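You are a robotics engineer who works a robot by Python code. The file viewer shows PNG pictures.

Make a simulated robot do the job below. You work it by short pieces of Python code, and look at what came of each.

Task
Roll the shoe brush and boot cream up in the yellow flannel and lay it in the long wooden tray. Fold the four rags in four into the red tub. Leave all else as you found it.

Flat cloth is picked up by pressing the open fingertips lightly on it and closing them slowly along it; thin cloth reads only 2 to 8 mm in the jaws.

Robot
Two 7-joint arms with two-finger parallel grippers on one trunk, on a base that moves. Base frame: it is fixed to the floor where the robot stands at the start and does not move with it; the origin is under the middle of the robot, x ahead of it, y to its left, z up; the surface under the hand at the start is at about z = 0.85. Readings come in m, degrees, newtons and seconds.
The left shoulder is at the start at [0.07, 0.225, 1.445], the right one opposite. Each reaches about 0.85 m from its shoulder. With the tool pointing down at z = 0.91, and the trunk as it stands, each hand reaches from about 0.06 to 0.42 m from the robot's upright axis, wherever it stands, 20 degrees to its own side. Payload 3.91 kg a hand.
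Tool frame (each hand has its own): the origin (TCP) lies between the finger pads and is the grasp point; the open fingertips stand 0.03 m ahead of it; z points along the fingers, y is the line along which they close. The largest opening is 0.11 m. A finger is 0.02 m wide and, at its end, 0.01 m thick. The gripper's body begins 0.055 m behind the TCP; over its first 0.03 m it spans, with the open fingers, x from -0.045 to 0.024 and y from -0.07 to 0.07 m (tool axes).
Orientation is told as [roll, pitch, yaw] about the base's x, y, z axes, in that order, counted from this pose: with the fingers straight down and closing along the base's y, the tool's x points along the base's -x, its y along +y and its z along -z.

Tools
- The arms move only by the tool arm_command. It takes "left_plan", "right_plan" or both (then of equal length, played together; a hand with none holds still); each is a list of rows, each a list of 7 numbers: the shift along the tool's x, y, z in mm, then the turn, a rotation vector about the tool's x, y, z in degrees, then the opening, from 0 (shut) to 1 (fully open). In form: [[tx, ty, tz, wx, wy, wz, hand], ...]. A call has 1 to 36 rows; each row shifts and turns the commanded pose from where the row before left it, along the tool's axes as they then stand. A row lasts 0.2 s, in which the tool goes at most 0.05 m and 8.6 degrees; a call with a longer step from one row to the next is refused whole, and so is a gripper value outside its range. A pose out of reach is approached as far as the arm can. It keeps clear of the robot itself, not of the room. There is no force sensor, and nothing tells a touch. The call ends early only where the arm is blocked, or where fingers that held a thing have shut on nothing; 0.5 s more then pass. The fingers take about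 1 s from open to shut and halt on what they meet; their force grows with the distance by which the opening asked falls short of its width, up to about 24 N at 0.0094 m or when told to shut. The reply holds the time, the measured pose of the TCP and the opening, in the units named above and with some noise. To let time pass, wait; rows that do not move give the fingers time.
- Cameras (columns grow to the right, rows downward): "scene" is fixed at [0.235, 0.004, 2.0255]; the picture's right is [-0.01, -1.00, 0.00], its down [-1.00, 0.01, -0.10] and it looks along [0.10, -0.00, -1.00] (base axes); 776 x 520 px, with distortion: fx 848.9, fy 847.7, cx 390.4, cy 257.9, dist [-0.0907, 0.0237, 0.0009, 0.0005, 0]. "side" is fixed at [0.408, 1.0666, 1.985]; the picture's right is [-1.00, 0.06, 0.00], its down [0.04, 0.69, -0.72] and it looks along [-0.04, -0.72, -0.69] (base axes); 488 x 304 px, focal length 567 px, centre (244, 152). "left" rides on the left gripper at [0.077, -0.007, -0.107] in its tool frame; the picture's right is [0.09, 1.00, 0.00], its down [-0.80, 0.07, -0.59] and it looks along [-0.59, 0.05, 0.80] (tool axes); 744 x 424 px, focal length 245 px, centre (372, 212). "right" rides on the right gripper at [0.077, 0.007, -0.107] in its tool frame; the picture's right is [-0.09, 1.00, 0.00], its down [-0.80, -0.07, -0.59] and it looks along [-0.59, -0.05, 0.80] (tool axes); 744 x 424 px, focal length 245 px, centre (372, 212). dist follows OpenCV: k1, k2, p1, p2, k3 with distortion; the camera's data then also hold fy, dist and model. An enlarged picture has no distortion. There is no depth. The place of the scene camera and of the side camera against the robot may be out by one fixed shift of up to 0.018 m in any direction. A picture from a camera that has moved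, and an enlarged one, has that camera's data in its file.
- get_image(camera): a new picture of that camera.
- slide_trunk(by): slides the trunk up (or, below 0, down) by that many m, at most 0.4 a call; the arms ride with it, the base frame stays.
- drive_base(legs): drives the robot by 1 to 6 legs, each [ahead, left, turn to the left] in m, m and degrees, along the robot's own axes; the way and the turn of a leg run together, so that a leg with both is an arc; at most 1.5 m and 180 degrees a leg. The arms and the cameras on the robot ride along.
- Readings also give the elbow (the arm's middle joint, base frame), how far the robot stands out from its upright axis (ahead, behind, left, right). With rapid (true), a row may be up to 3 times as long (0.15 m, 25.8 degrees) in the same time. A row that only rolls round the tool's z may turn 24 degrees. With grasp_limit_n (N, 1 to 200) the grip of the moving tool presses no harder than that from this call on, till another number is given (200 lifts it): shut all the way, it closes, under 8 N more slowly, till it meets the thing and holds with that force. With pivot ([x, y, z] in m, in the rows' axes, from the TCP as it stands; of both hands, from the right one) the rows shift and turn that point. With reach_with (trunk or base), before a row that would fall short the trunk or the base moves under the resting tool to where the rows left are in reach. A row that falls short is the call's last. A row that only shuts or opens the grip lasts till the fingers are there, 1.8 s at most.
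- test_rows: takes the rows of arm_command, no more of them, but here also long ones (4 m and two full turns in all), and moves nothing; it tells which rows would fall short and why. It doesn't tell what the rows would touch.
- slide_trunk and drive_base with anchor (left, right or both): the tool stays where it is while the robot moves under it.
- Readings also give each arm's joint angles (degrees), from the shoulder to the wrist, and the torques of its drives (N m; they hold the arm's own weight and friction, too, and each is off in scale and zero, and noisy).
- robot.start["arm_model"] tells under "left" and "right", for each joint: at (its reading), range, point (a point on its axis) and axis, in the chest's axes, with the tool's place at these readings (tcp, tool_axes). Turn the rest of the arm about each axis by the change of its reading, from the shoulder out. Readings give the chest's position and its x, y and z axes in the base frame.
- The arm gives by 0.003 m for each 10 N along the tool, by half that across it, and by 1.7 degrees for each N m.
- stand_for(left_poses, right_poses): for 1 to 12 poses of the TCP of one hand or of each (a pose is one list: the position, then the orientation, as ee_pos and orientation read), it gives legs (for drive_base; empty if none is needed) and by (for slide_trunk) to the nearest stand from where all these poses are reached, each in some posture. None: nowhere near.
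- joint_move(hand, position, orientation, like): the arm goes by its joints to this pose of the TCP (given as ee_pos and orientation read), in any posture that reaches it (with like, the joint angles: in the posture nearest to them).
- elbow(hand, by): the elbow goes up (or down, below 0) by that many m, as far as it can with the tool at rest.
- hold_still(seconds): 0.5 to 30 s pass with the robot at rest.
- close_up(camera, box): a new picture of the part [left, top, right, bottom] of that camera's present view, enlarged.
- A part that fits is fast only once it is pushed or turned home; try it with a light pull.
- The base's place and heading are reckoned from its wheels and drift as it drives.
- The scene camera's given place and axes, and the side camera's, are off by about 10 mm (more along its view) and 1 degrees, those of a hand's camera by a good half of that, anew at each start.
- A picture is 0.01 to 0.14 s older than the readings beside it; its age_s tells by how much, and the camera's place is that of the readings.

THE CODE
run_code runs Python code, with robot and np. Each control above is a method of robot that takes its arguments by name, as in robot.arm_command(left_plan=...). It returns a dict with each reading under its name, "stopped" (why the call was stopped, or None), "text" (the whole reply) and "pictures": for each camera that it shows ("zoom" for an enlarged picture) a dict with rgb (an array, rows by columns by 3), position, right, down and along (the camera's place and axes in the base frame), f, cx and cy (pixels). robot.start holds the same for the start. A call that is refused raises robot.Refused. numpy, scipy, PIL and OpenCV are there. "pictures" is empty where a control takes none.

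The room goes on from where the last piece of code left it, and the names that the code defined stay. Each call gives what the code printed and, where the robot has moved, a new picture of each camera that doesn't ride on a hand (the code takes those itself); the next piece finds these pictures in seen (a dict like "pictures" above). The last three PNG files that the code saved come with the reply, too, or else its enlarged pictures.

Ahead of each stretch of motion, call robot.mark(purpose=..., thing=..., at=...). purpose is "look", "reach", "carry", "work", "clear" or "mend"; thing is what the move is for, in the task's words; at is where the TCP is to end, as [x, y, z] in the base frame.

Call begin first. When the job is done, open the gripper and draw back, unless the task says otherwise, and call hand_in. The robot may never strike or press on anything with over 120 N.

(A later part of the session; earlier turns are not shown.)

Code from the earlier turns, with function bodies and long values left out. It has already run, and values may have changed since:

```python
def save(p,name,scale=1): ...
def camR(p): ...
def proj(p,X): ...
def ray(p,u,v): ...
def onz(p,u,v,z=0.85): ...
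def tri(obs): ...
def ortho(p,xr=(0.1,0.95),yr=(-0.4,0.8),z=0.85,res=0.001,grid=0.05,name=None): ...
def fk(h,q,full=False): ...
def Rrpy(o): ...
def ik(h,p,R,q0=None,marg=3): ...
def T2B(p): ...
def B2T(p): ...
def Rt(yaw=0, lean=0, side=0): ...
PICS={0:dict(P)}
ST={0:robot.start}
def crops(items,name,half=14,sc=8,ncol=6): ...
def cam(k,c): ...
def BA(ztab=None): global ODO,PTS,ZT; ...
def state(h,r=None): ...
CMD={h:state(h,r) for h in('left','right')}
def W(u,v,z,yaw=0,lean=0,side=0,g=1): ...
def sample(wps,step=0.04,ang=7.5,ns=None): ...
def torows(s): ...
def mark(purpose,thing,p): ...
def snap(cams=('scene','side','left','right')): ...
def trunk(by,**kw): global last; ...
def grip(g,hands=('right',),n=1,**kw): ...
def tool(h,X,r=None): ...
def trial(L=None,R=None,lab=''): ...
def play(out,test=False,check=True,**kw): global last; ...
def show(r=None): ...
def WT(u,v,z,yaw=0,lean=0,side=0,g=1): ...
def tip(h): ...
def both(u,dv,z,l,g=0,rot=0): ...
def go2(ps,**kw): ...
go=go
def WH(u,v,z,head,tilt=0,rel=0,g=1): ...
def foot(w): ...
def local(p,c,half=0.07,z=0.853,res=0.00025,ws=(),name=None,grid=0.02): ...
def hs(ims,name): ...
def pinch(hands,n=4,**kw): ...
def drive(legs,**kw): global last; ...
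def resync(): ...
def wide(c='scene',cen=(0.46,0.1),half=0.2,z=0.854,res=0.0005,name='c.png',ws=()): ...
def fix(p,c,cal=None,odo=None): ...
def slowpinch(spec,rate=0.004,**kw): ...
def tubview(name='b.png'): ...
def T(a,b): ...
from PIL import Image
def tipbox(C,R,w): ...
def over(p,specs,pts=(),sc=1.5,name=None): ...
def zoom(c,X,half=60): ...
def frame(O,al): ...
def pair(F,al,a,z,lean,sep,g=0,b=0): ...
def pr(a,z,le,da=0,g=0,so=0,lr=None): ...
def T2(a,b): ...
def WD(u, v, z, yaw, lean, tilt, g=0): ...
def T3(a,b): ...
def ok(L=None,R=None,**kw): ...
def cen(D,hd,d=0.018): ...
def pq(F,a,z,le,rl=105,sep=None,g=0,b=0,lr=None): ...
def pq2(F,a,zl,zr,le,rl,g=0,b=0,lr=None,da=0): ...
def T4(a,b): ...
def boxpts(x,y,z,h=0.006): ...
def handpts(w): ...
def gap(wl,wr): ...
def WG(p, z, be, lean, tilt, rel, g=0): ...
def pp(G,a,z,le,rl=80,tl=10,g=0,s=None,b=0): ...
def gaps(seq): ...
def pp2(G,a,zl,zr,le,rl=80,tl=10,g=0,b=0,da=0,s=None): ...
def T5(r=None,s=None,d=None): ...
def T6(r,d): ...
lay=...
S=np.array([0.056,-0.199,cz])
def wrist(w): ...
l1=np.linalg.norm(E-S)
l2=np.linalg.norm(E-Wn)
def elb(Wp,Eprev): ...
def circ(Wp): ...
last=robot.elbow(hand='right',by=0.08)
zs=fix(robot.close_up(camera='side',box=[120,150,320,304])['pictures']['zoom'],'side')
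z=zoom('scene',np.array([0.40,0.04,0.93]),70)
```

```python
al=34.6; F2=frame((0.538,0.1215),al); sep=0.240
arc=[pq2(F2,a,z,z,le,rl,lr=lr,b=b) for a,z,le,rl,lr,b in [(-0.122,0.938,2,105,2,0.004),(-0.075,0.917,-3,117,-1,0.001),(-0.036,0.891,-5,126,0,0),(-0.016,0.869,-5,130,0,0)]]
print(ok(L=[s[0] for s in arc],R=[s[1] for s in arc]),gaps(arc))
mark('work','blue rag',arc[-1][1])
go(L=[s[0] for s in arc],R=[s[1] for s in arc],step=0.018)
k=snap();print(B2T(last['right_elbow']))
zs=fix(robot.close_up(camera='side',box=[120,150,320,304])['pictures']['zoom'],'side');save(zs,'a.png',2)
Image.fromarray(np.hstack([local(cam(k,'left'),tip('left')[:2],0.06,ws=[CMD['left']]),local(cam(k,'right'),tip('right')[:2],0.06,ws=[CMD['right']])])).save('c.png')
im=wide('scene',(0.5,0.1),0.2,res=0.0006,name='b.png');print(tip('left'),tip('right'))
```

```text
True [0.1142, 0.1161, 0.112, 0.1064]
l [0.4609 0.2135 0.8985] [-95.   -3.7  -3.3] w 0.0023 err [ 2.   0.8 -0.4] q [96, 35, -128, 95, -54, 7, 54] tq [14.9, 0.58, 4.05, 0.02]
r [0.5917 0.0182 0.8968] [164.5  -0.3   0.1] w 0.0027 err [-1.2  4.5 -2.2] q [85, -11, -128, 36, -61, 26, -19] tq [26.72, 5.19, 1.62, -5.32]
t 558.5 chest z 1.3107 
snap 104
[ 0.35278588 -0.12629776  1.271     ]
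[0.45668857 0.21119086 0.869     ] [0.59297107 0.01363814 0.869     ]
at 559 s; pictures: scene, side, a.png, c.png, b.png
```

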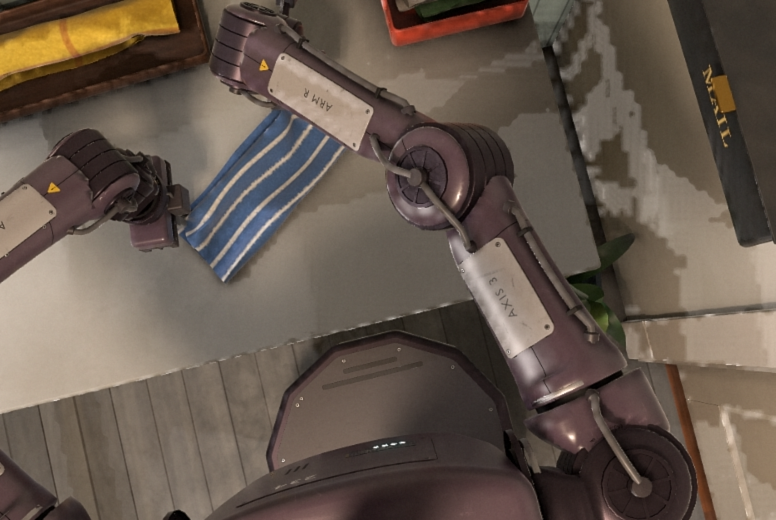

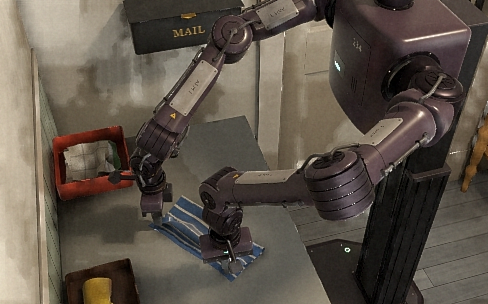

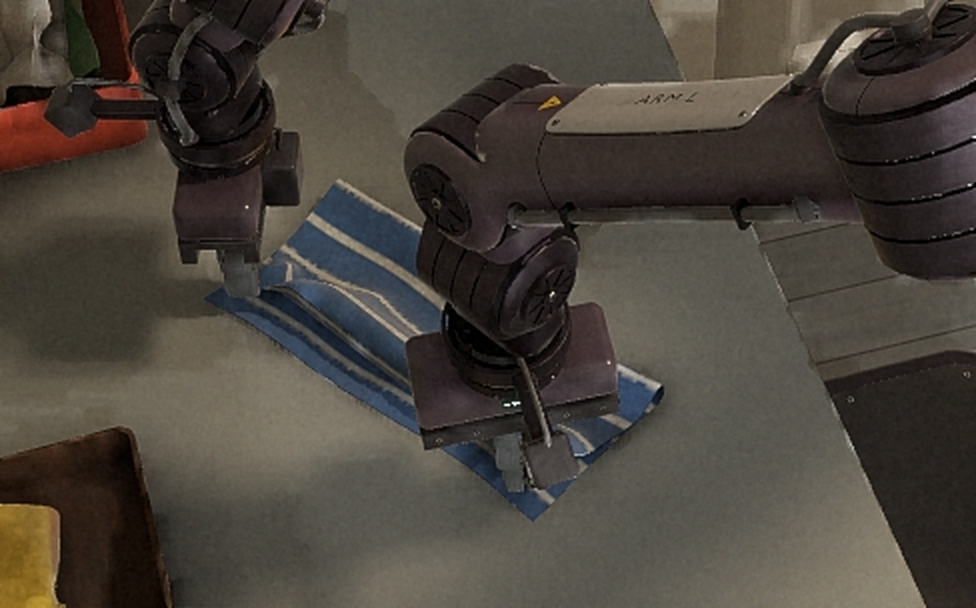

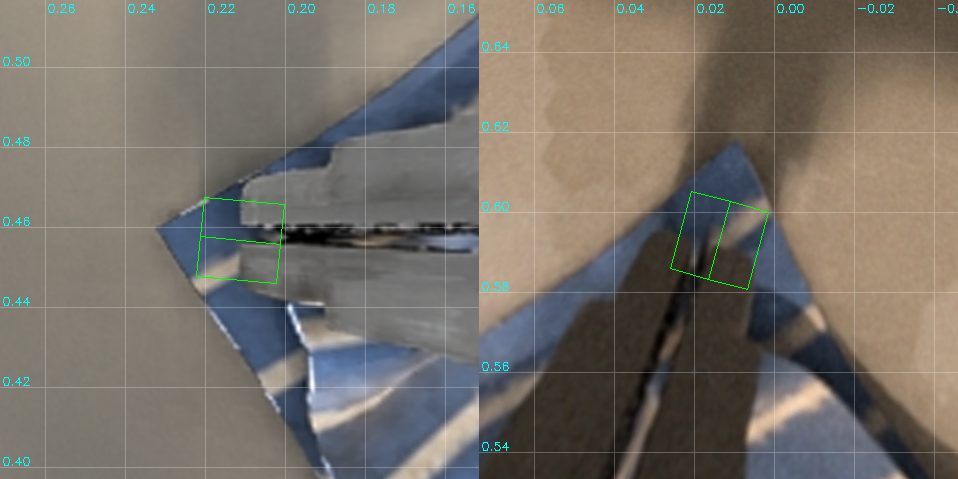

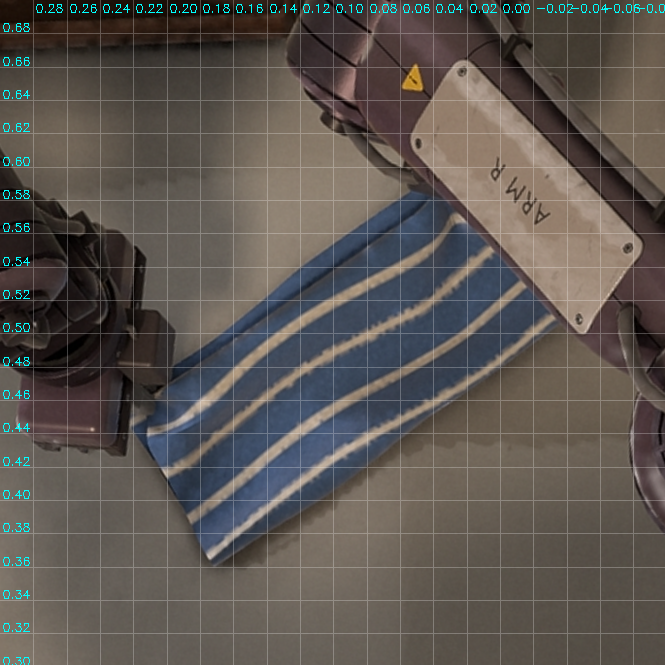

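```python
sep=0.238
dn=pq2(F2,-0.005,0.858,0.859,-5,130,lr=0,b=-0.001)
go(L=[dn[0]],R=[dn[1]],step=0.008)
k=snap()
Image.fromarray(np.hstack([local(cam(k,'left'),tip('left')[:2],0.06,ws=[CMD['left']]),local(cam(k,'right'),tip('right')[:2],0.06,ws=[CMD['right']])])).save('c.png')
im=wide('scene',(0.5,0.1),0.2,res=0.0006,name='b.png');print(tip('left'),tip('right'))
```

```text
l [0.4709 0.2186 0.887 ] [-95.   -3.7  -3.2] w 0.0023 err [ 1.9  1.3 -0.9] q [94, 34, -126, 91, -55, 7, 51] tq [16.2, 1.42, 4.91, 0.58]
r [0.6021 0.0247 0.8867] [164.6  -0.2   0.1] w 0.0027 err [ 0.1  4.8 -2.3] q [80, -17, -136, 23, -60, 34, -21] tq [25.73, 3.43, 1.11, -5.54]
t 559.5 chest z 1.3099 
snap 105
[0.46687876 0.21579087 0.858     ] [0.60202557 0.01988442 0.859     ]
at 560 s; pictures: scene, side, c.png, b.png
```

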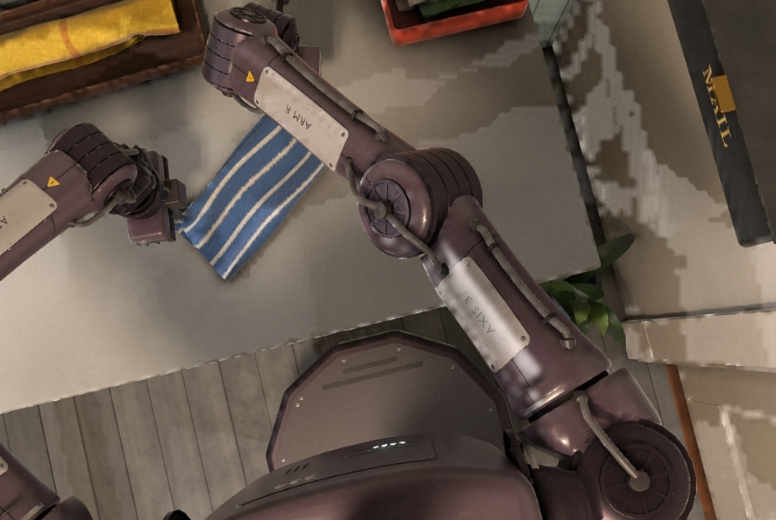

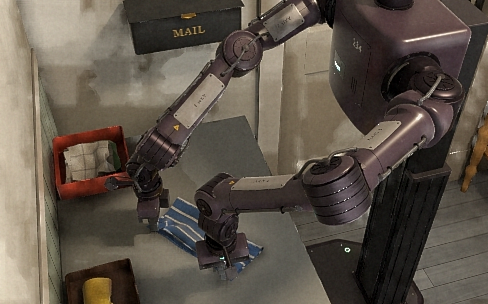

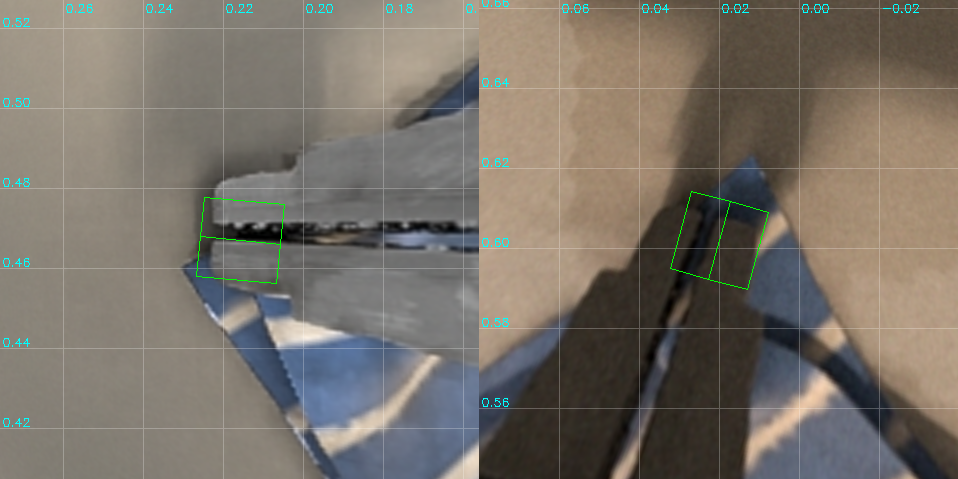

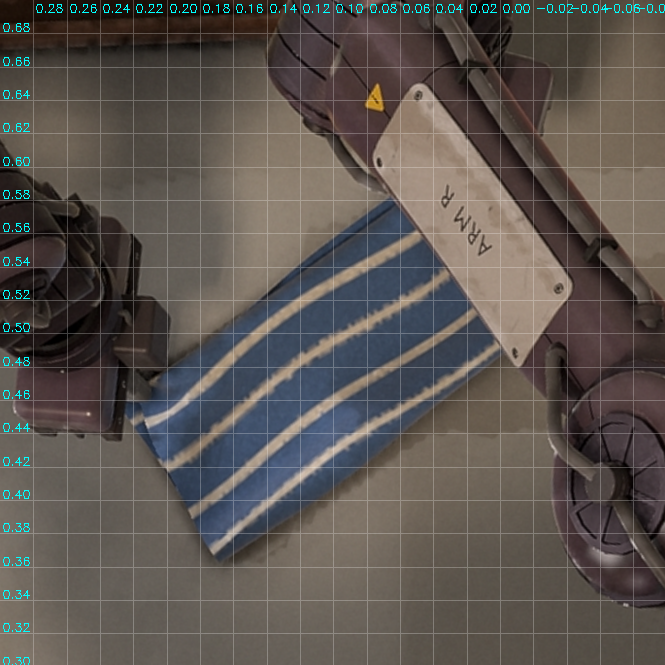

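```python
from PIL import ImageDraw
ks=[k for k in sorted(PICS) if 'side' in PICS[k] and k>=30]
print(ks)
def sheet(ks,name,box=(40,100,320,304),cols=7,sc=0.75,c='side'):
    w,h=int((box[2]-box[0])*sc),int((box[3]-box[1])*sc)
    S_=Image.new('RGB',(w*cols,h*((len(ks)+cols-1)//cols)))
    for i,k in enumerate(ks):
        im=Image.fromarray(PICS[k][c]['rgb']).crop(box).resize((w,h),Image.LANCZOS);ImageDraw.Draw(im).text((3,3),str(k),fill=(255,255,0));S_.paste(im,(w*(i%cols),h*(i//cols)))
    S_.save(name)
sheet(ks[:35],'a.png');sheet(ks[35:70],'b.png')
```

```text
[30, 31, 32, 33, 34, 35, 36, 37, 38, 39, 40, 41, 42, 43, 44, 45, 46, 47, 48, 49, 50, 51, 52, 53, 54, 55, 56, 57, 58, 59, 60, 61, 62, 63, 64, 65, 66, 67, 68, 69, 70, 71, 72, 73, 74, 75, 76, 77, 78, 79, 80, 81, 82, 83, 84, 85, 86, 87, 88, 89, 90, 91, 92, 93, 94, 95, 96, 97, 98, 99, 100, 101, 102, 103, 104, 105]
at 560 s; pictures: a.png, b.png
```

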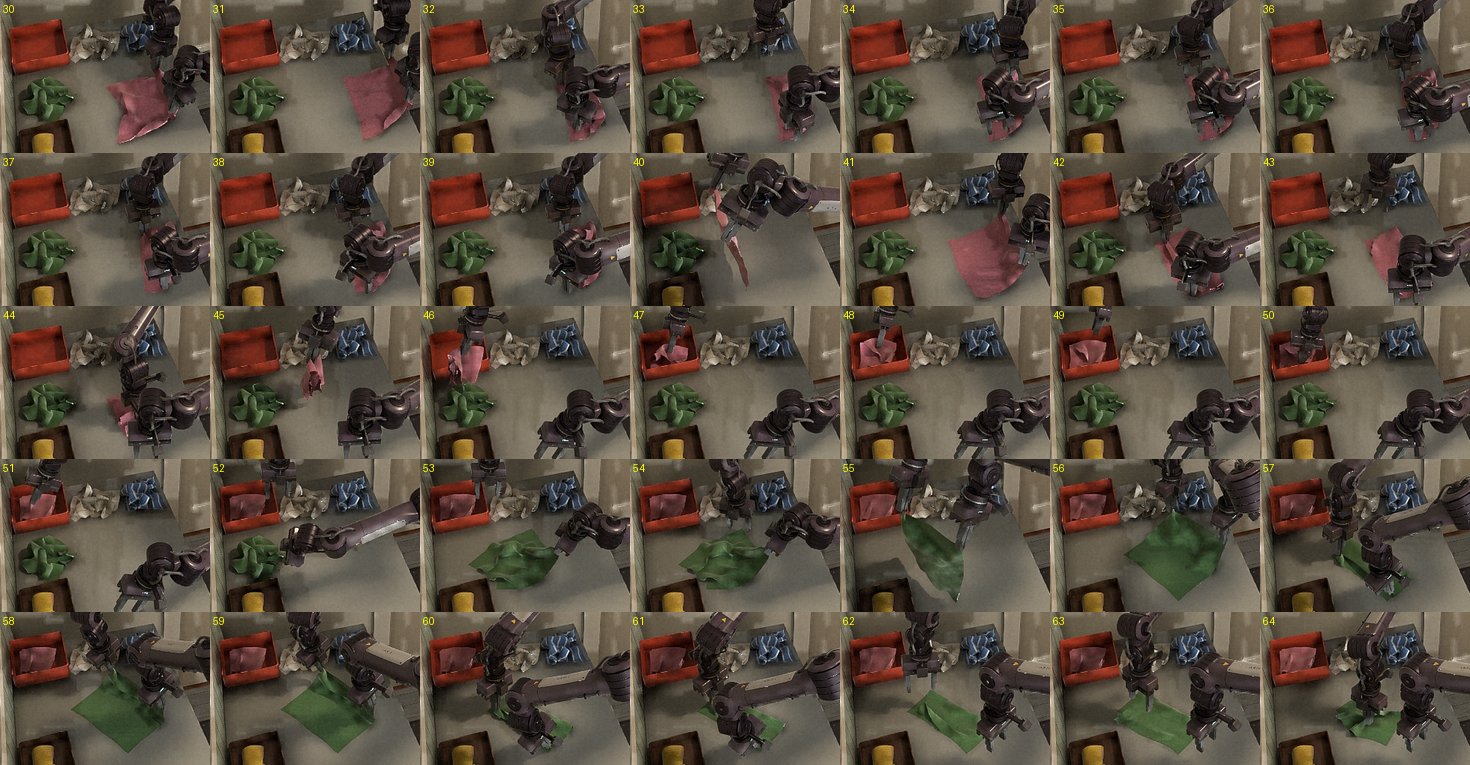

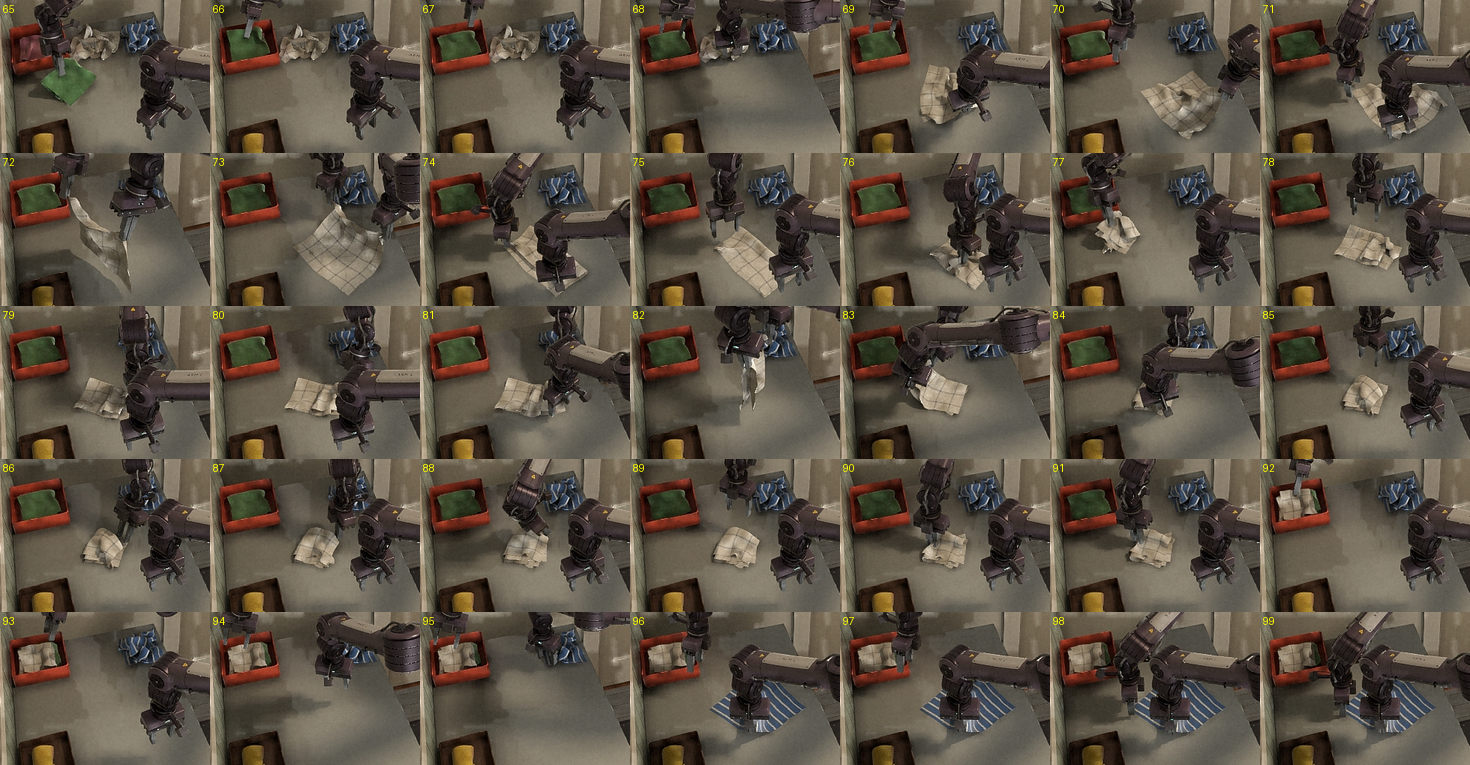

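```python
sheet([63,64,65,75,76,77,44,45,46],'a.png',box=(70,130,290,300),cols=3,sc=2.1)
for k in (44,45,63,64,65,75,76,77):
    s=state('right',ST[k]);print(k,s.round(3),ST[k]['right_gripper_width'])
sheet([64,65,76,77],'b.png',box=(130,40,614,330),cols=2,sc=1.4,c='right')
```

```text
44 [ 0.455  0.128  0.882 11.4   -0.    -0.     0.039] 0.0043
45 [ 0.529  0.018  1.048 55.14  19.91   3.806  0.035] 0.0039
63 [ 0.586  0.068  0.955 33.168  5.808  3.548  0.595] 0.0655
64 [ 0.541  0.1    0.883 39.113  6.974  5.384  0.032] 0.0035
65 [ 0.67  -0.053  0.94  31.465 -0.205 20.97   0.032] 0.0035
75 [ 0.562  0.032  0.964 99.435  5.297  2.906  0.599] 0.0659
76 [ 0.495  0.106  0.883 27.121  7.041  3.592  0.043] 0.0047
77 [ 0.67  -0.064  0.942 36.776 -1.773 21.284  0.028] 0.0031
at 560 s; pictures: a.png, b.png
```

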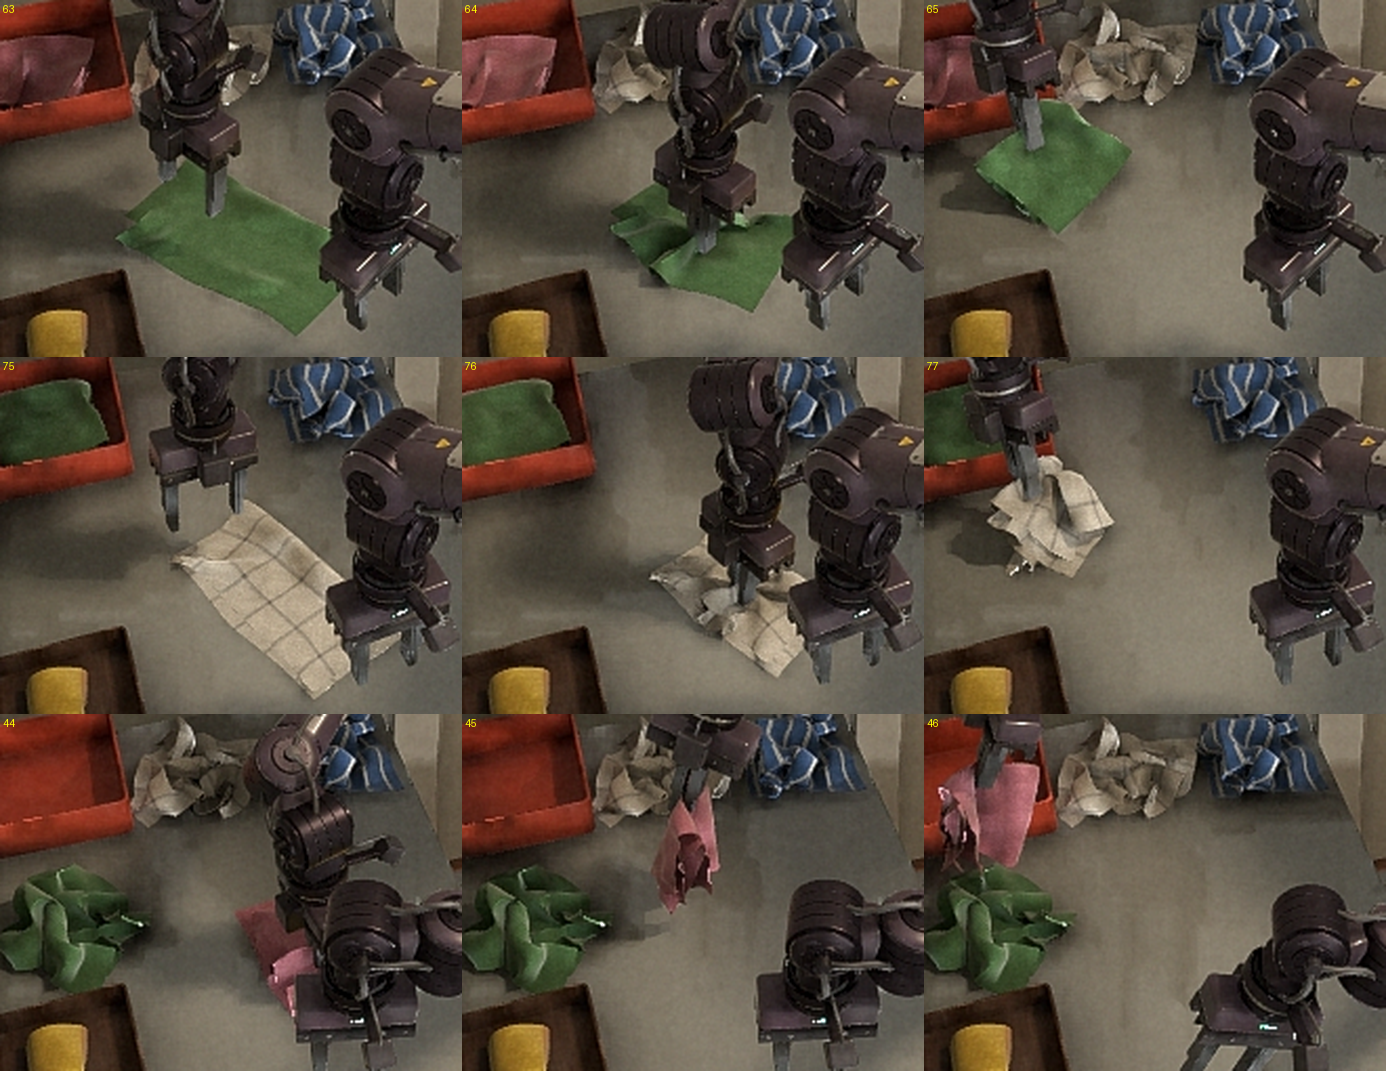

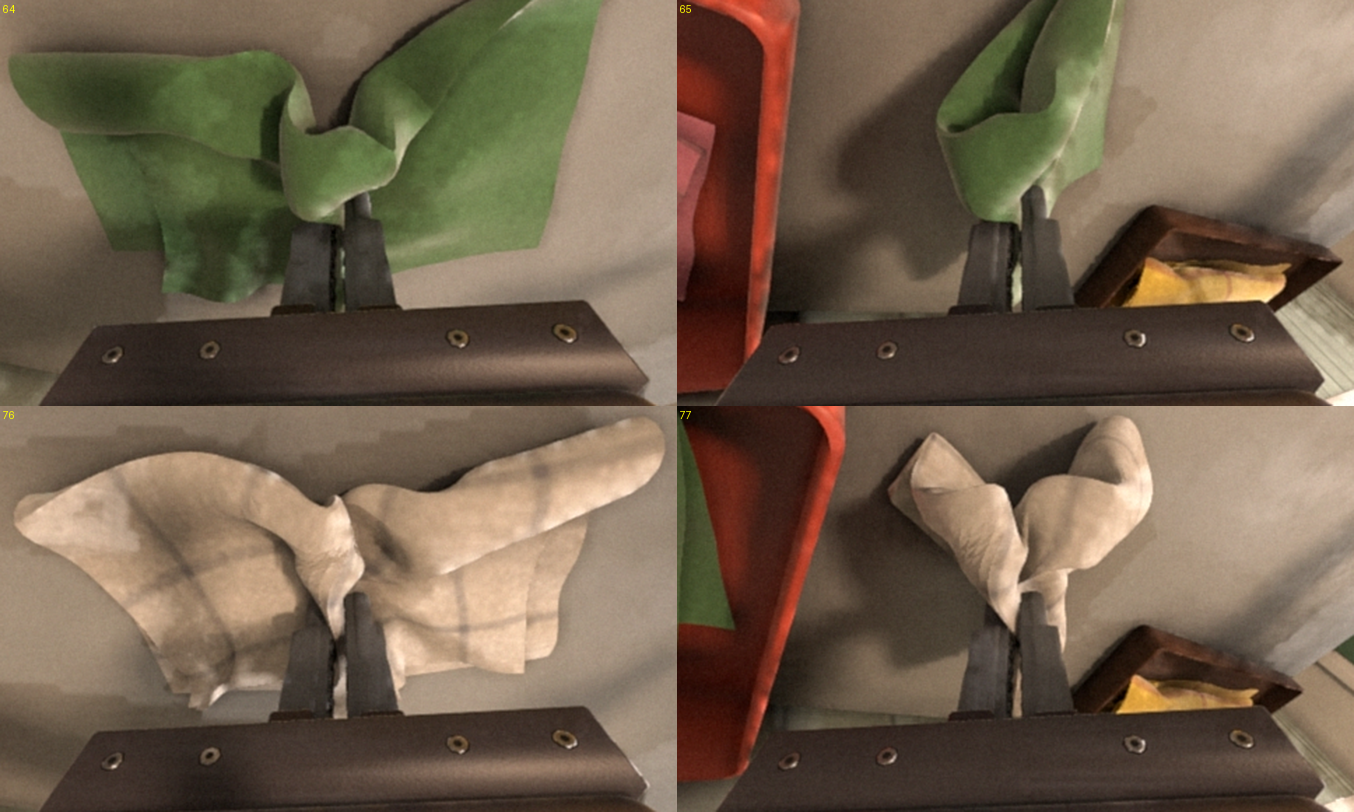

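```python
mark('clear','blue rag',[0.575,-0.02,0.955])
grip(0.25,hands=('left','right'))
u1=(WH(0.466,0.218,0.895,34.6,-5,-132,0.3),WH(0.600,0.016,0.895,34.6,1,127,0.3))
u2=(WH(0.49,0.215,0.925,34.6,-8,-160,0.55),WH(0.55,-0.05,0.93,34.6,6,70,0.55))
print(ok(L=[u1[0],u2[0]],R=[u1[1],u2[1]]),gaps([u1,u2]))
go(L=[u1[0],u2[0]],R=[u1[1],u2[1]],step=0.03)
k=snap();print(B2T(last['right_elbow']))
im=wide('scene',(0.5,0.1),0.2,res=0.0006,name='b.png')
zs=fix(robot.close_up(camera='side',box=[120,150,320,304])['pictures']['zoom'],'side');save(zs,'a.png',2)
Image.fromarray(np.hstack([local(cam(k,'left'),(0.5,0.1),0.17,res=0.0005),local(cam(k,'right'),(0.5,0.1),0.17,res=0.0005)])).save('c.png')
```

```text
l [0.4698 0.218  0.8878] [-95.3  -3.9  -3.1] w 0.0277 err [ 0.7  0.8 -0.1] q [94, 34, -126, 91, -55, 7, 51] tq [17.55, -0.54, 7.24, 0.51]
r [0.6038 0.0218 0.8879] [164.6   0.3   0. ] w 0.0277 err [ 1.8  1.9 -1.1] q [81, -17, -135, 24, -60, 33, -21] tq [23.58, -1.65, 2.63, -4.18]
t 561.1 chest z 1.31 
True [0.106, 0.1252]
l [0.4937 0.2177 0.9542] [-125.    -6.4   -4.7] w 0.0605 err [ 0.3  0.4 -0.5] q [101, 34, -125, 89, -61, 18, 20] tq [17.56, -0.34, 7.66, -0.76]
r [ 0.5466 -0.0519  0.9596] [104.6   5.1   3.5] w 0.0608 err [-0.8 -0.1 -0.2] q [87, 22, -103, 78, -70, -2, 42] tq [22.0, -0.3, 7.53, -0.46]
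t 564.3 chest z 1.3108 
snap 106
[ 0.34951805 -0.28963276  1.294     ]
at 564 s; pictures: scene, side, b.png, a.png, c.png
```

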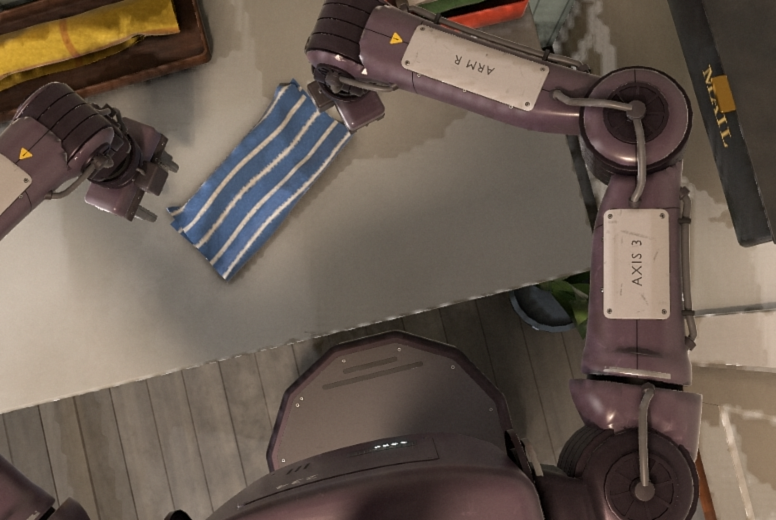

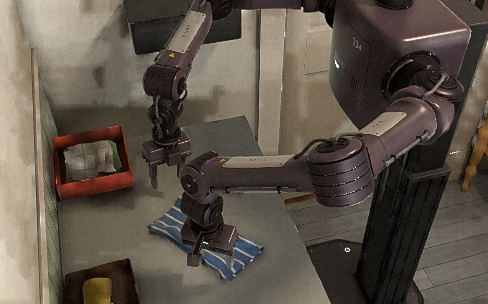

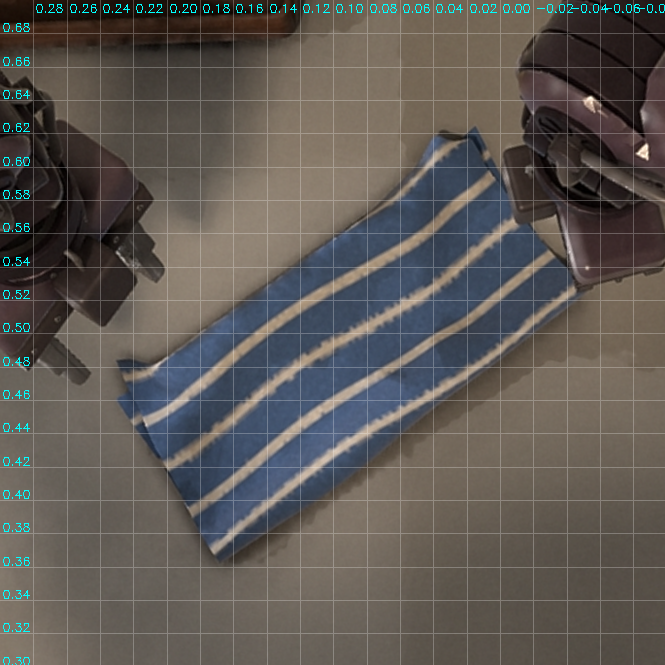

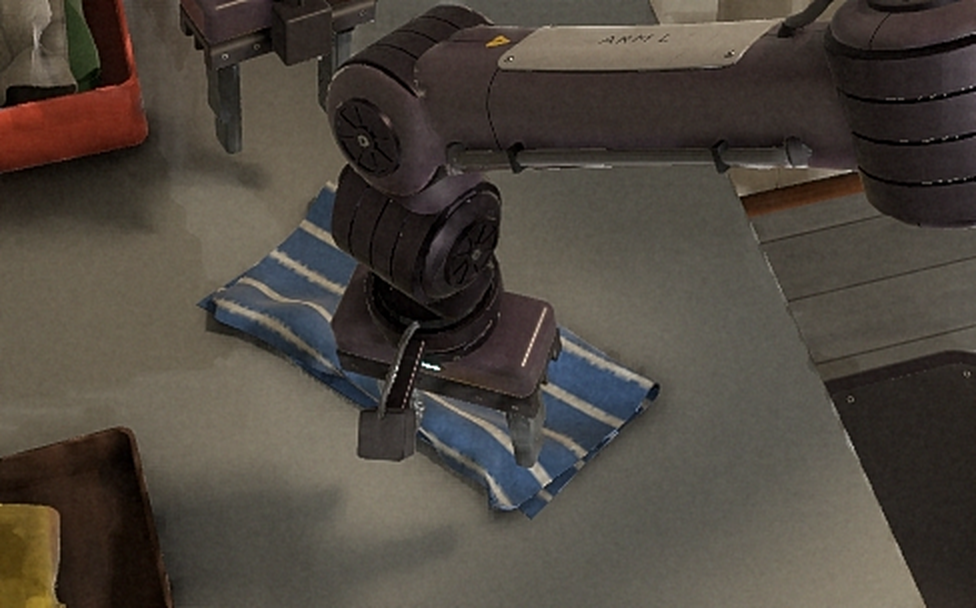

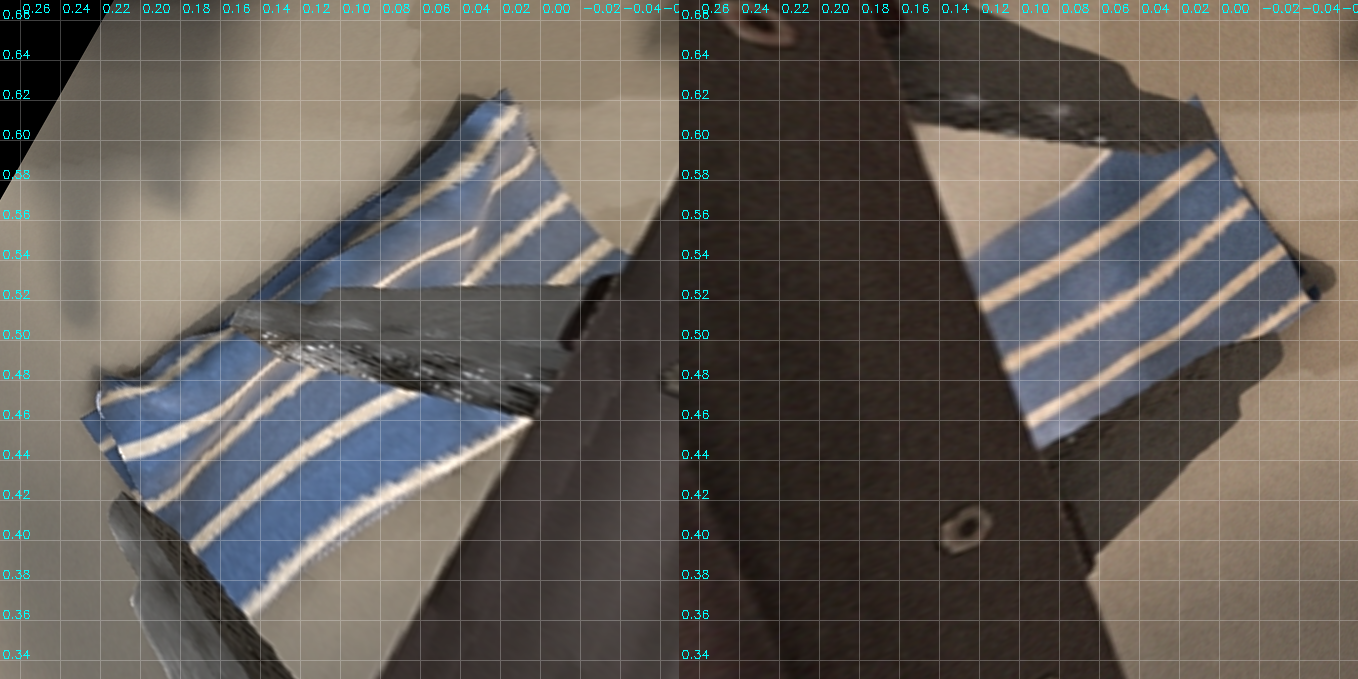

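```python
be=-53.3; G=frame((0.4925,0.0905),be); s2=0.083
p0=(pp2(G,-0.035,0.915,0.915,0,84,12,0.6,s=0.125)[0],pp2(G,0.05,0.925,0.925,0,112,10,0.6,s=0.12)[1])
p1=pp2(G,0,0.885,0.885,0,90,13,0.62); p2=pp2(G,0,0.8532,0.8532,0,90,13,0.62)
up=[pp2(G,a,z,z,le,90,13) for a,z,le in [(-0.005,0.90,0),(-0.04,0.96,0),(-0.085,0.985,0)]]
ly=[pp2(G,a,z,z,le,90,13) for a,z,le in [(-0.06,0.965,-3),(-0.02,0.925,-8),(0.02,0.89,-10),(0.06,0.865,-10)]]
seq=[p0,p1,p2]+up+ly
print(ok(L=[s[0] for s in seq],R=[s[1] for s in seq]),gaps(seq))
for w in (p2,up[-1],ly[-1]): print(w[0].round(3),w[1].round(3),circ(wrist(w[1]))[:,1].min().round(3))
im=wide('scene',(0.5,0.1),0.17,res=0.0005,name='b.png',ws=p2)
```

```text
False [0.0697, 0.0199, 0.0199, 0.0199, 0.0199, 0.0199, 0.0194, 0.0182, 0.0177, 0.0177]
[   0.531    0.119    0.882 -142.585  -10.391   -7.856    0.62 ] [ 0.454  0.062  0.882 37.415 10.391  7.856  0.62 ] -0.263
[   0.48     0.187    1.014 -142.585  -10.391   -7.856    0.   ] [ 0.403  0.13   1.014 37.415 10.391  7.856  0.   ] -0.223
[   0.57     0.067    0.894 -144.501  -16.344    0.408    0.   ] [ 0.493  0.009  0.894 38.43   4.235 15.805  0.   ] -0.304
at 564 s; pictures: scene, side, b.png
```

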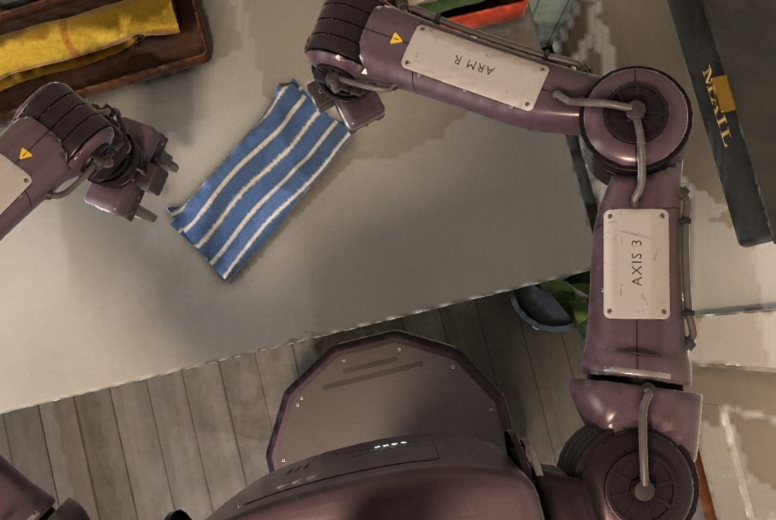

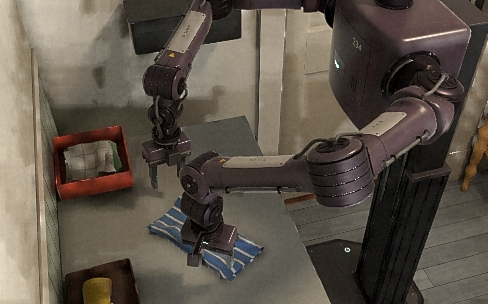

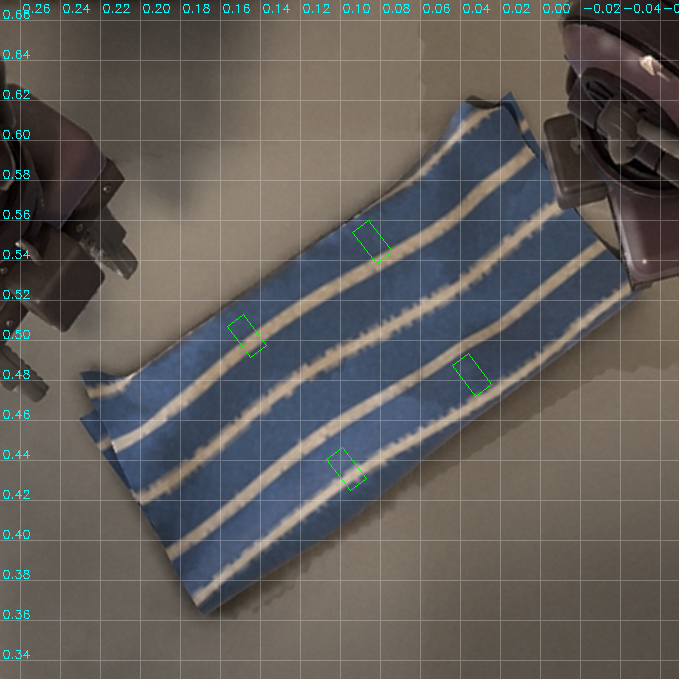

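```python
for n in range(1,len(seq)+1):
    print(n,ok(L=[s[0] for s in seq[:n]],R=[s[1] for s in seq[:n]]),ok(L=[s[0] for s in seq[:n]]),ok(R=[s[1] for s in seq[:n]]))
go(L=[s[0] for s in seq],R=[s[1] for s in seq],test=True,step=0.05,ang=8.5)
```

```text
1 True True True
2 True True True
3 True True True
4 True True True
5 True True True
6 True True True
7 True True True
8 True True True
9 True True True
10 False False True
23 rows: left hand would fall short: row 23 (row 23: joint 3 at its end (1 is at the shoulder); short by 0.025 m and 0.0 degrees; another posture of the arm reaches the last pose; with reach_with the robot looks for a place from which the rows are in reach)
at 564 s; pictures: scene, side
```

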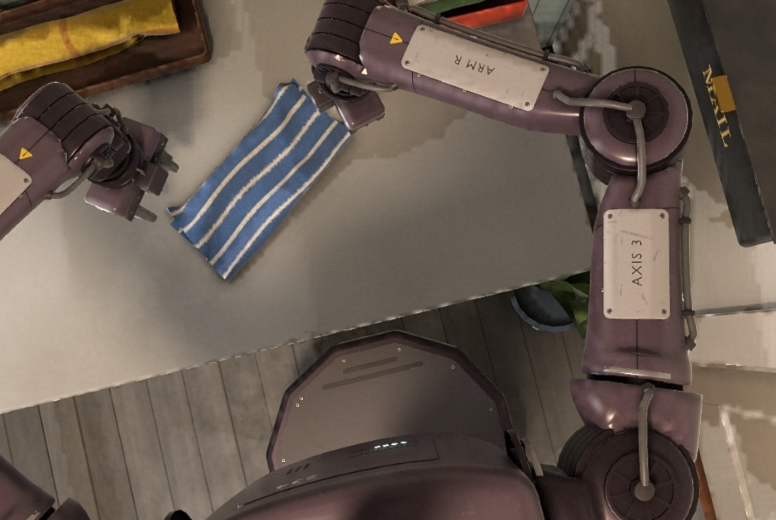

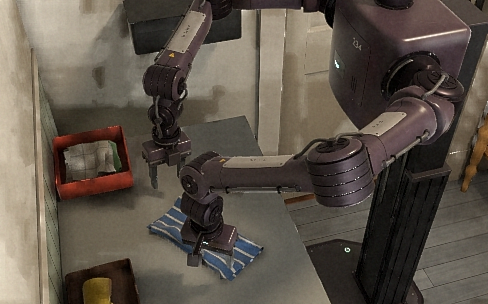

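```python
s2=0.085;TL=13.5
p1=pp2(G,0,0.885,0.885,0,90,TL,0.62); p2=pp2(G,0,0.8532,0.8532,0,90,TL,0.62)
up=[pp2(G,a,z,z,le,90,TL,b=b) for a,z,le,b in [(-0.005,0.90,0,0),(-0.05,0.96,0,0),(-0.11,0.985,0,-0.005)]]
ly=[pp2(G,a,z,z,le,90,TL,b=-0.005) for a,z,le in [(-0.085,0.965,-2),(-0.045,0.925,-5),(-0.005,0.89,-6),(0.035,0.865,-6)]]
seq=[p0,p1,p2]+up+ly
good=ok(L=[s[0] for s in seq],R=[s[1] for s in seq]);print(good,gaps(seq))
if good:
    mark('reach','blue rag',p2[1])
    go(L=[p0[0],p1[0]],R=[p0[1],p1[1]],step=0.03)
    k=snap();print(B2T(last['right_elbow']),B2T(last['left_elbow']))
    Image.fromarray(np.hstack([local(cam(k,'left'),(0.4925,0.09),0.17,res=0.0005,ws=p2),local(cam(k,'right'),(0.4925,0.09),0.17,res=0.0005,ws=p2)])).save('c.png')
    zs=fix(robot.close_up(camera='side',box=[90,100,330,304])['pictures']['zoom'],'side');save(zs,'a.png',2)
```

```text
True [0.0697, 0.0236, 0.0236, 0.0236, 0.0236, 0.0236, 0.0232, 0.0226, 0.0223, 0.0223]
l [0.5327 0.1217 0.9142] [-142.3  -10.9   -8.2] w 0.0675 err [0.5 1.6 0. ] q [93, 13, -126, 66, -57, 30, 4] tq [20.33, -0.05, 6.26, -1.23]
r [0.4525 0.0617 0.9137] [37.5 10.9  8. ] w 0.0667 err [-0.3  0.8 -0.5] q [74, 14, -96, 90, -68, -24, 124] tq [19.13, -0.71, 7.84, 1.88]
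t 567.4 chest z 1.3103 
snap 107
[ 0.3465456 -0.2530655  1.226    ] [0.3604662  0.30471153 1.313     ]
at 567 s; pictures: scene, side, c.png, a.png
```

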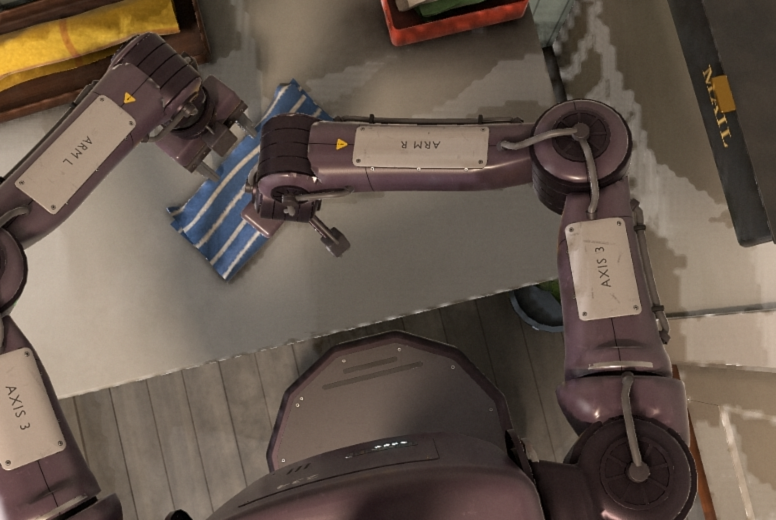

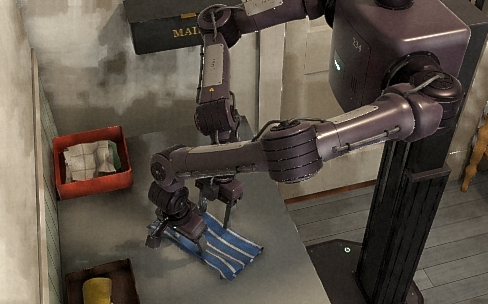

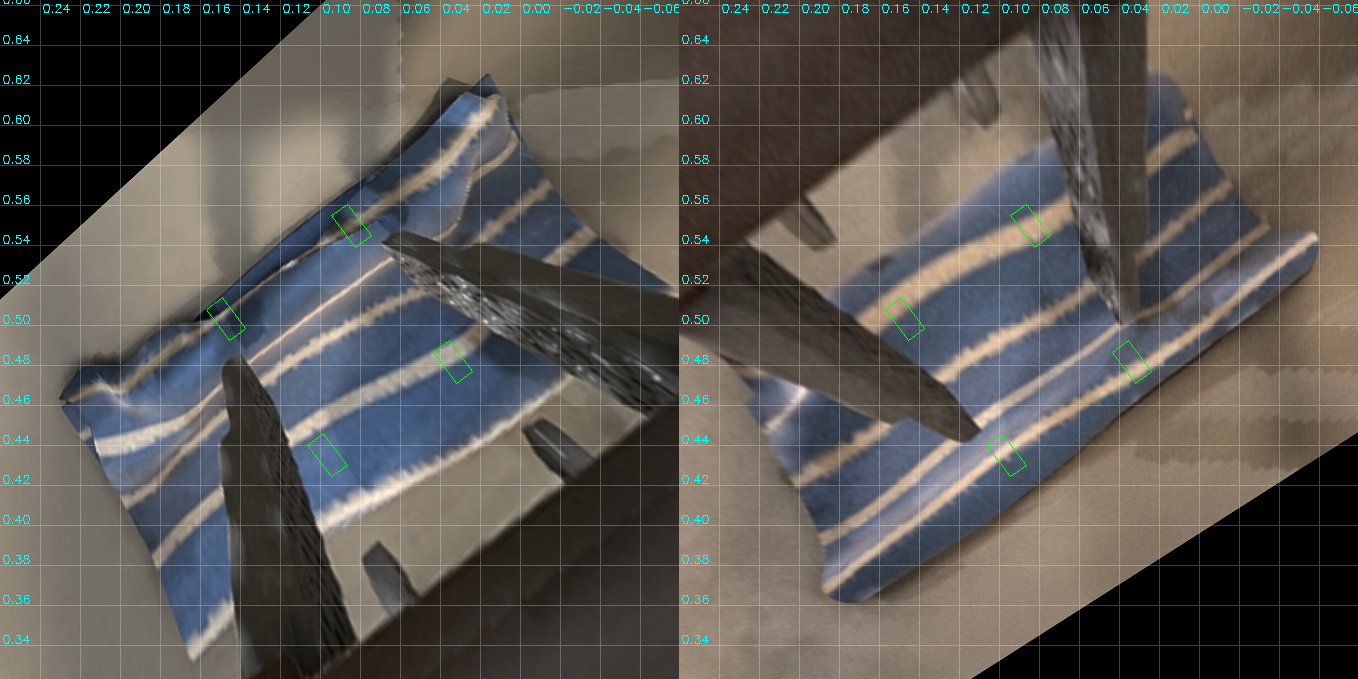

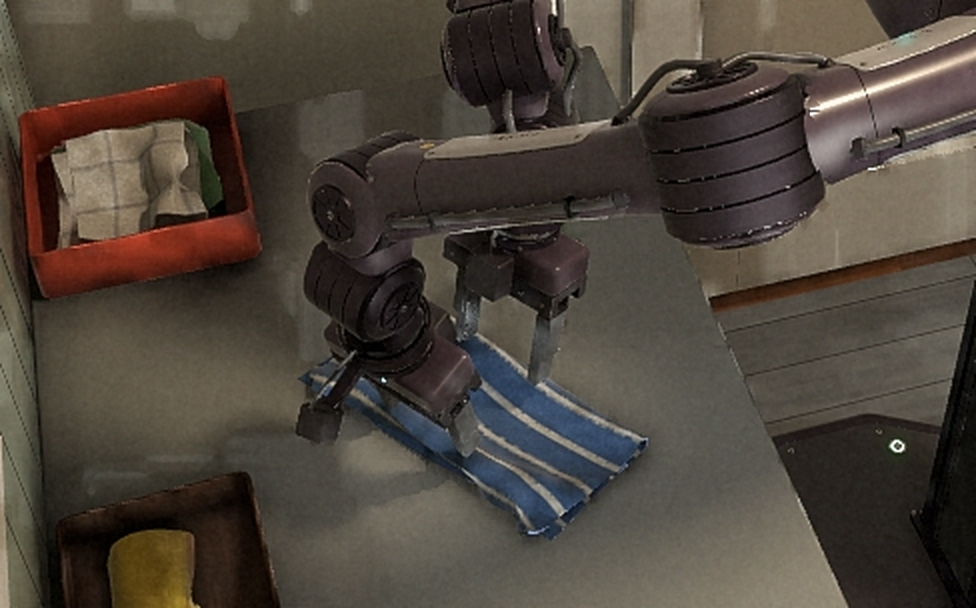

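```python
p2=pp2(G,0,0.8535,0.8535,0,90,TL,0.62,b=-0.004)
go(L=[p2[0]],R=[p2[1]],step=0.012)
k=snap()
pinch(['left','right'],n=3)
k=snap()
save(cam(k,'left'),'b.png',1.3);save(cam(k,'right'),'c.png',1.3)
zs=fix(robot.close_up(camera='side',box=[130,170,290,304])['pictures']['zoom'],'side');save(zs,'a.png',2)
```

```text
l [0.5302 0.1196 0.8844] [-142.3  -10.7   -8.1] w 0.0675 err [1.2 1.9 1.7] q [89, 11, -127, 62, -55, 29, 3] tq [17.38, -0.95, 4.73, -1.28]
r [0.4489 0.0594 0.8836] [37.7 11.1  8.1] w 0.0667 err [-0.7  0.9  0.9] q [72, 14, -99, 88, -63, -25, 121] tq [16.02, -0.62, 6.1, 1.81]
t 568.4 chest z 1.3104 
snap 108
l [0.5301 0.1186 0.8842] [-142.5  -10.6   -8.2] w 0.0078 err [1.1 0.9 1.5] q [89, 12, -127, 62, -55, 28, 3] tq [17.78, -0.04, 4.89, -1.16]
r [0.4494 0.0592 0.884 ] [37.4 11.1  8.3] w 0.0051 err [-0.2  0.7  1.3] q [72, 14, -99, 88, -63, -25, 121] tq [16.42, -0.76, 6.35, 1.76]
t 575.7 chest z 1.3102 
snap 109
at 576 s; pictures: scene, side, b.png, c.png, a.png
```

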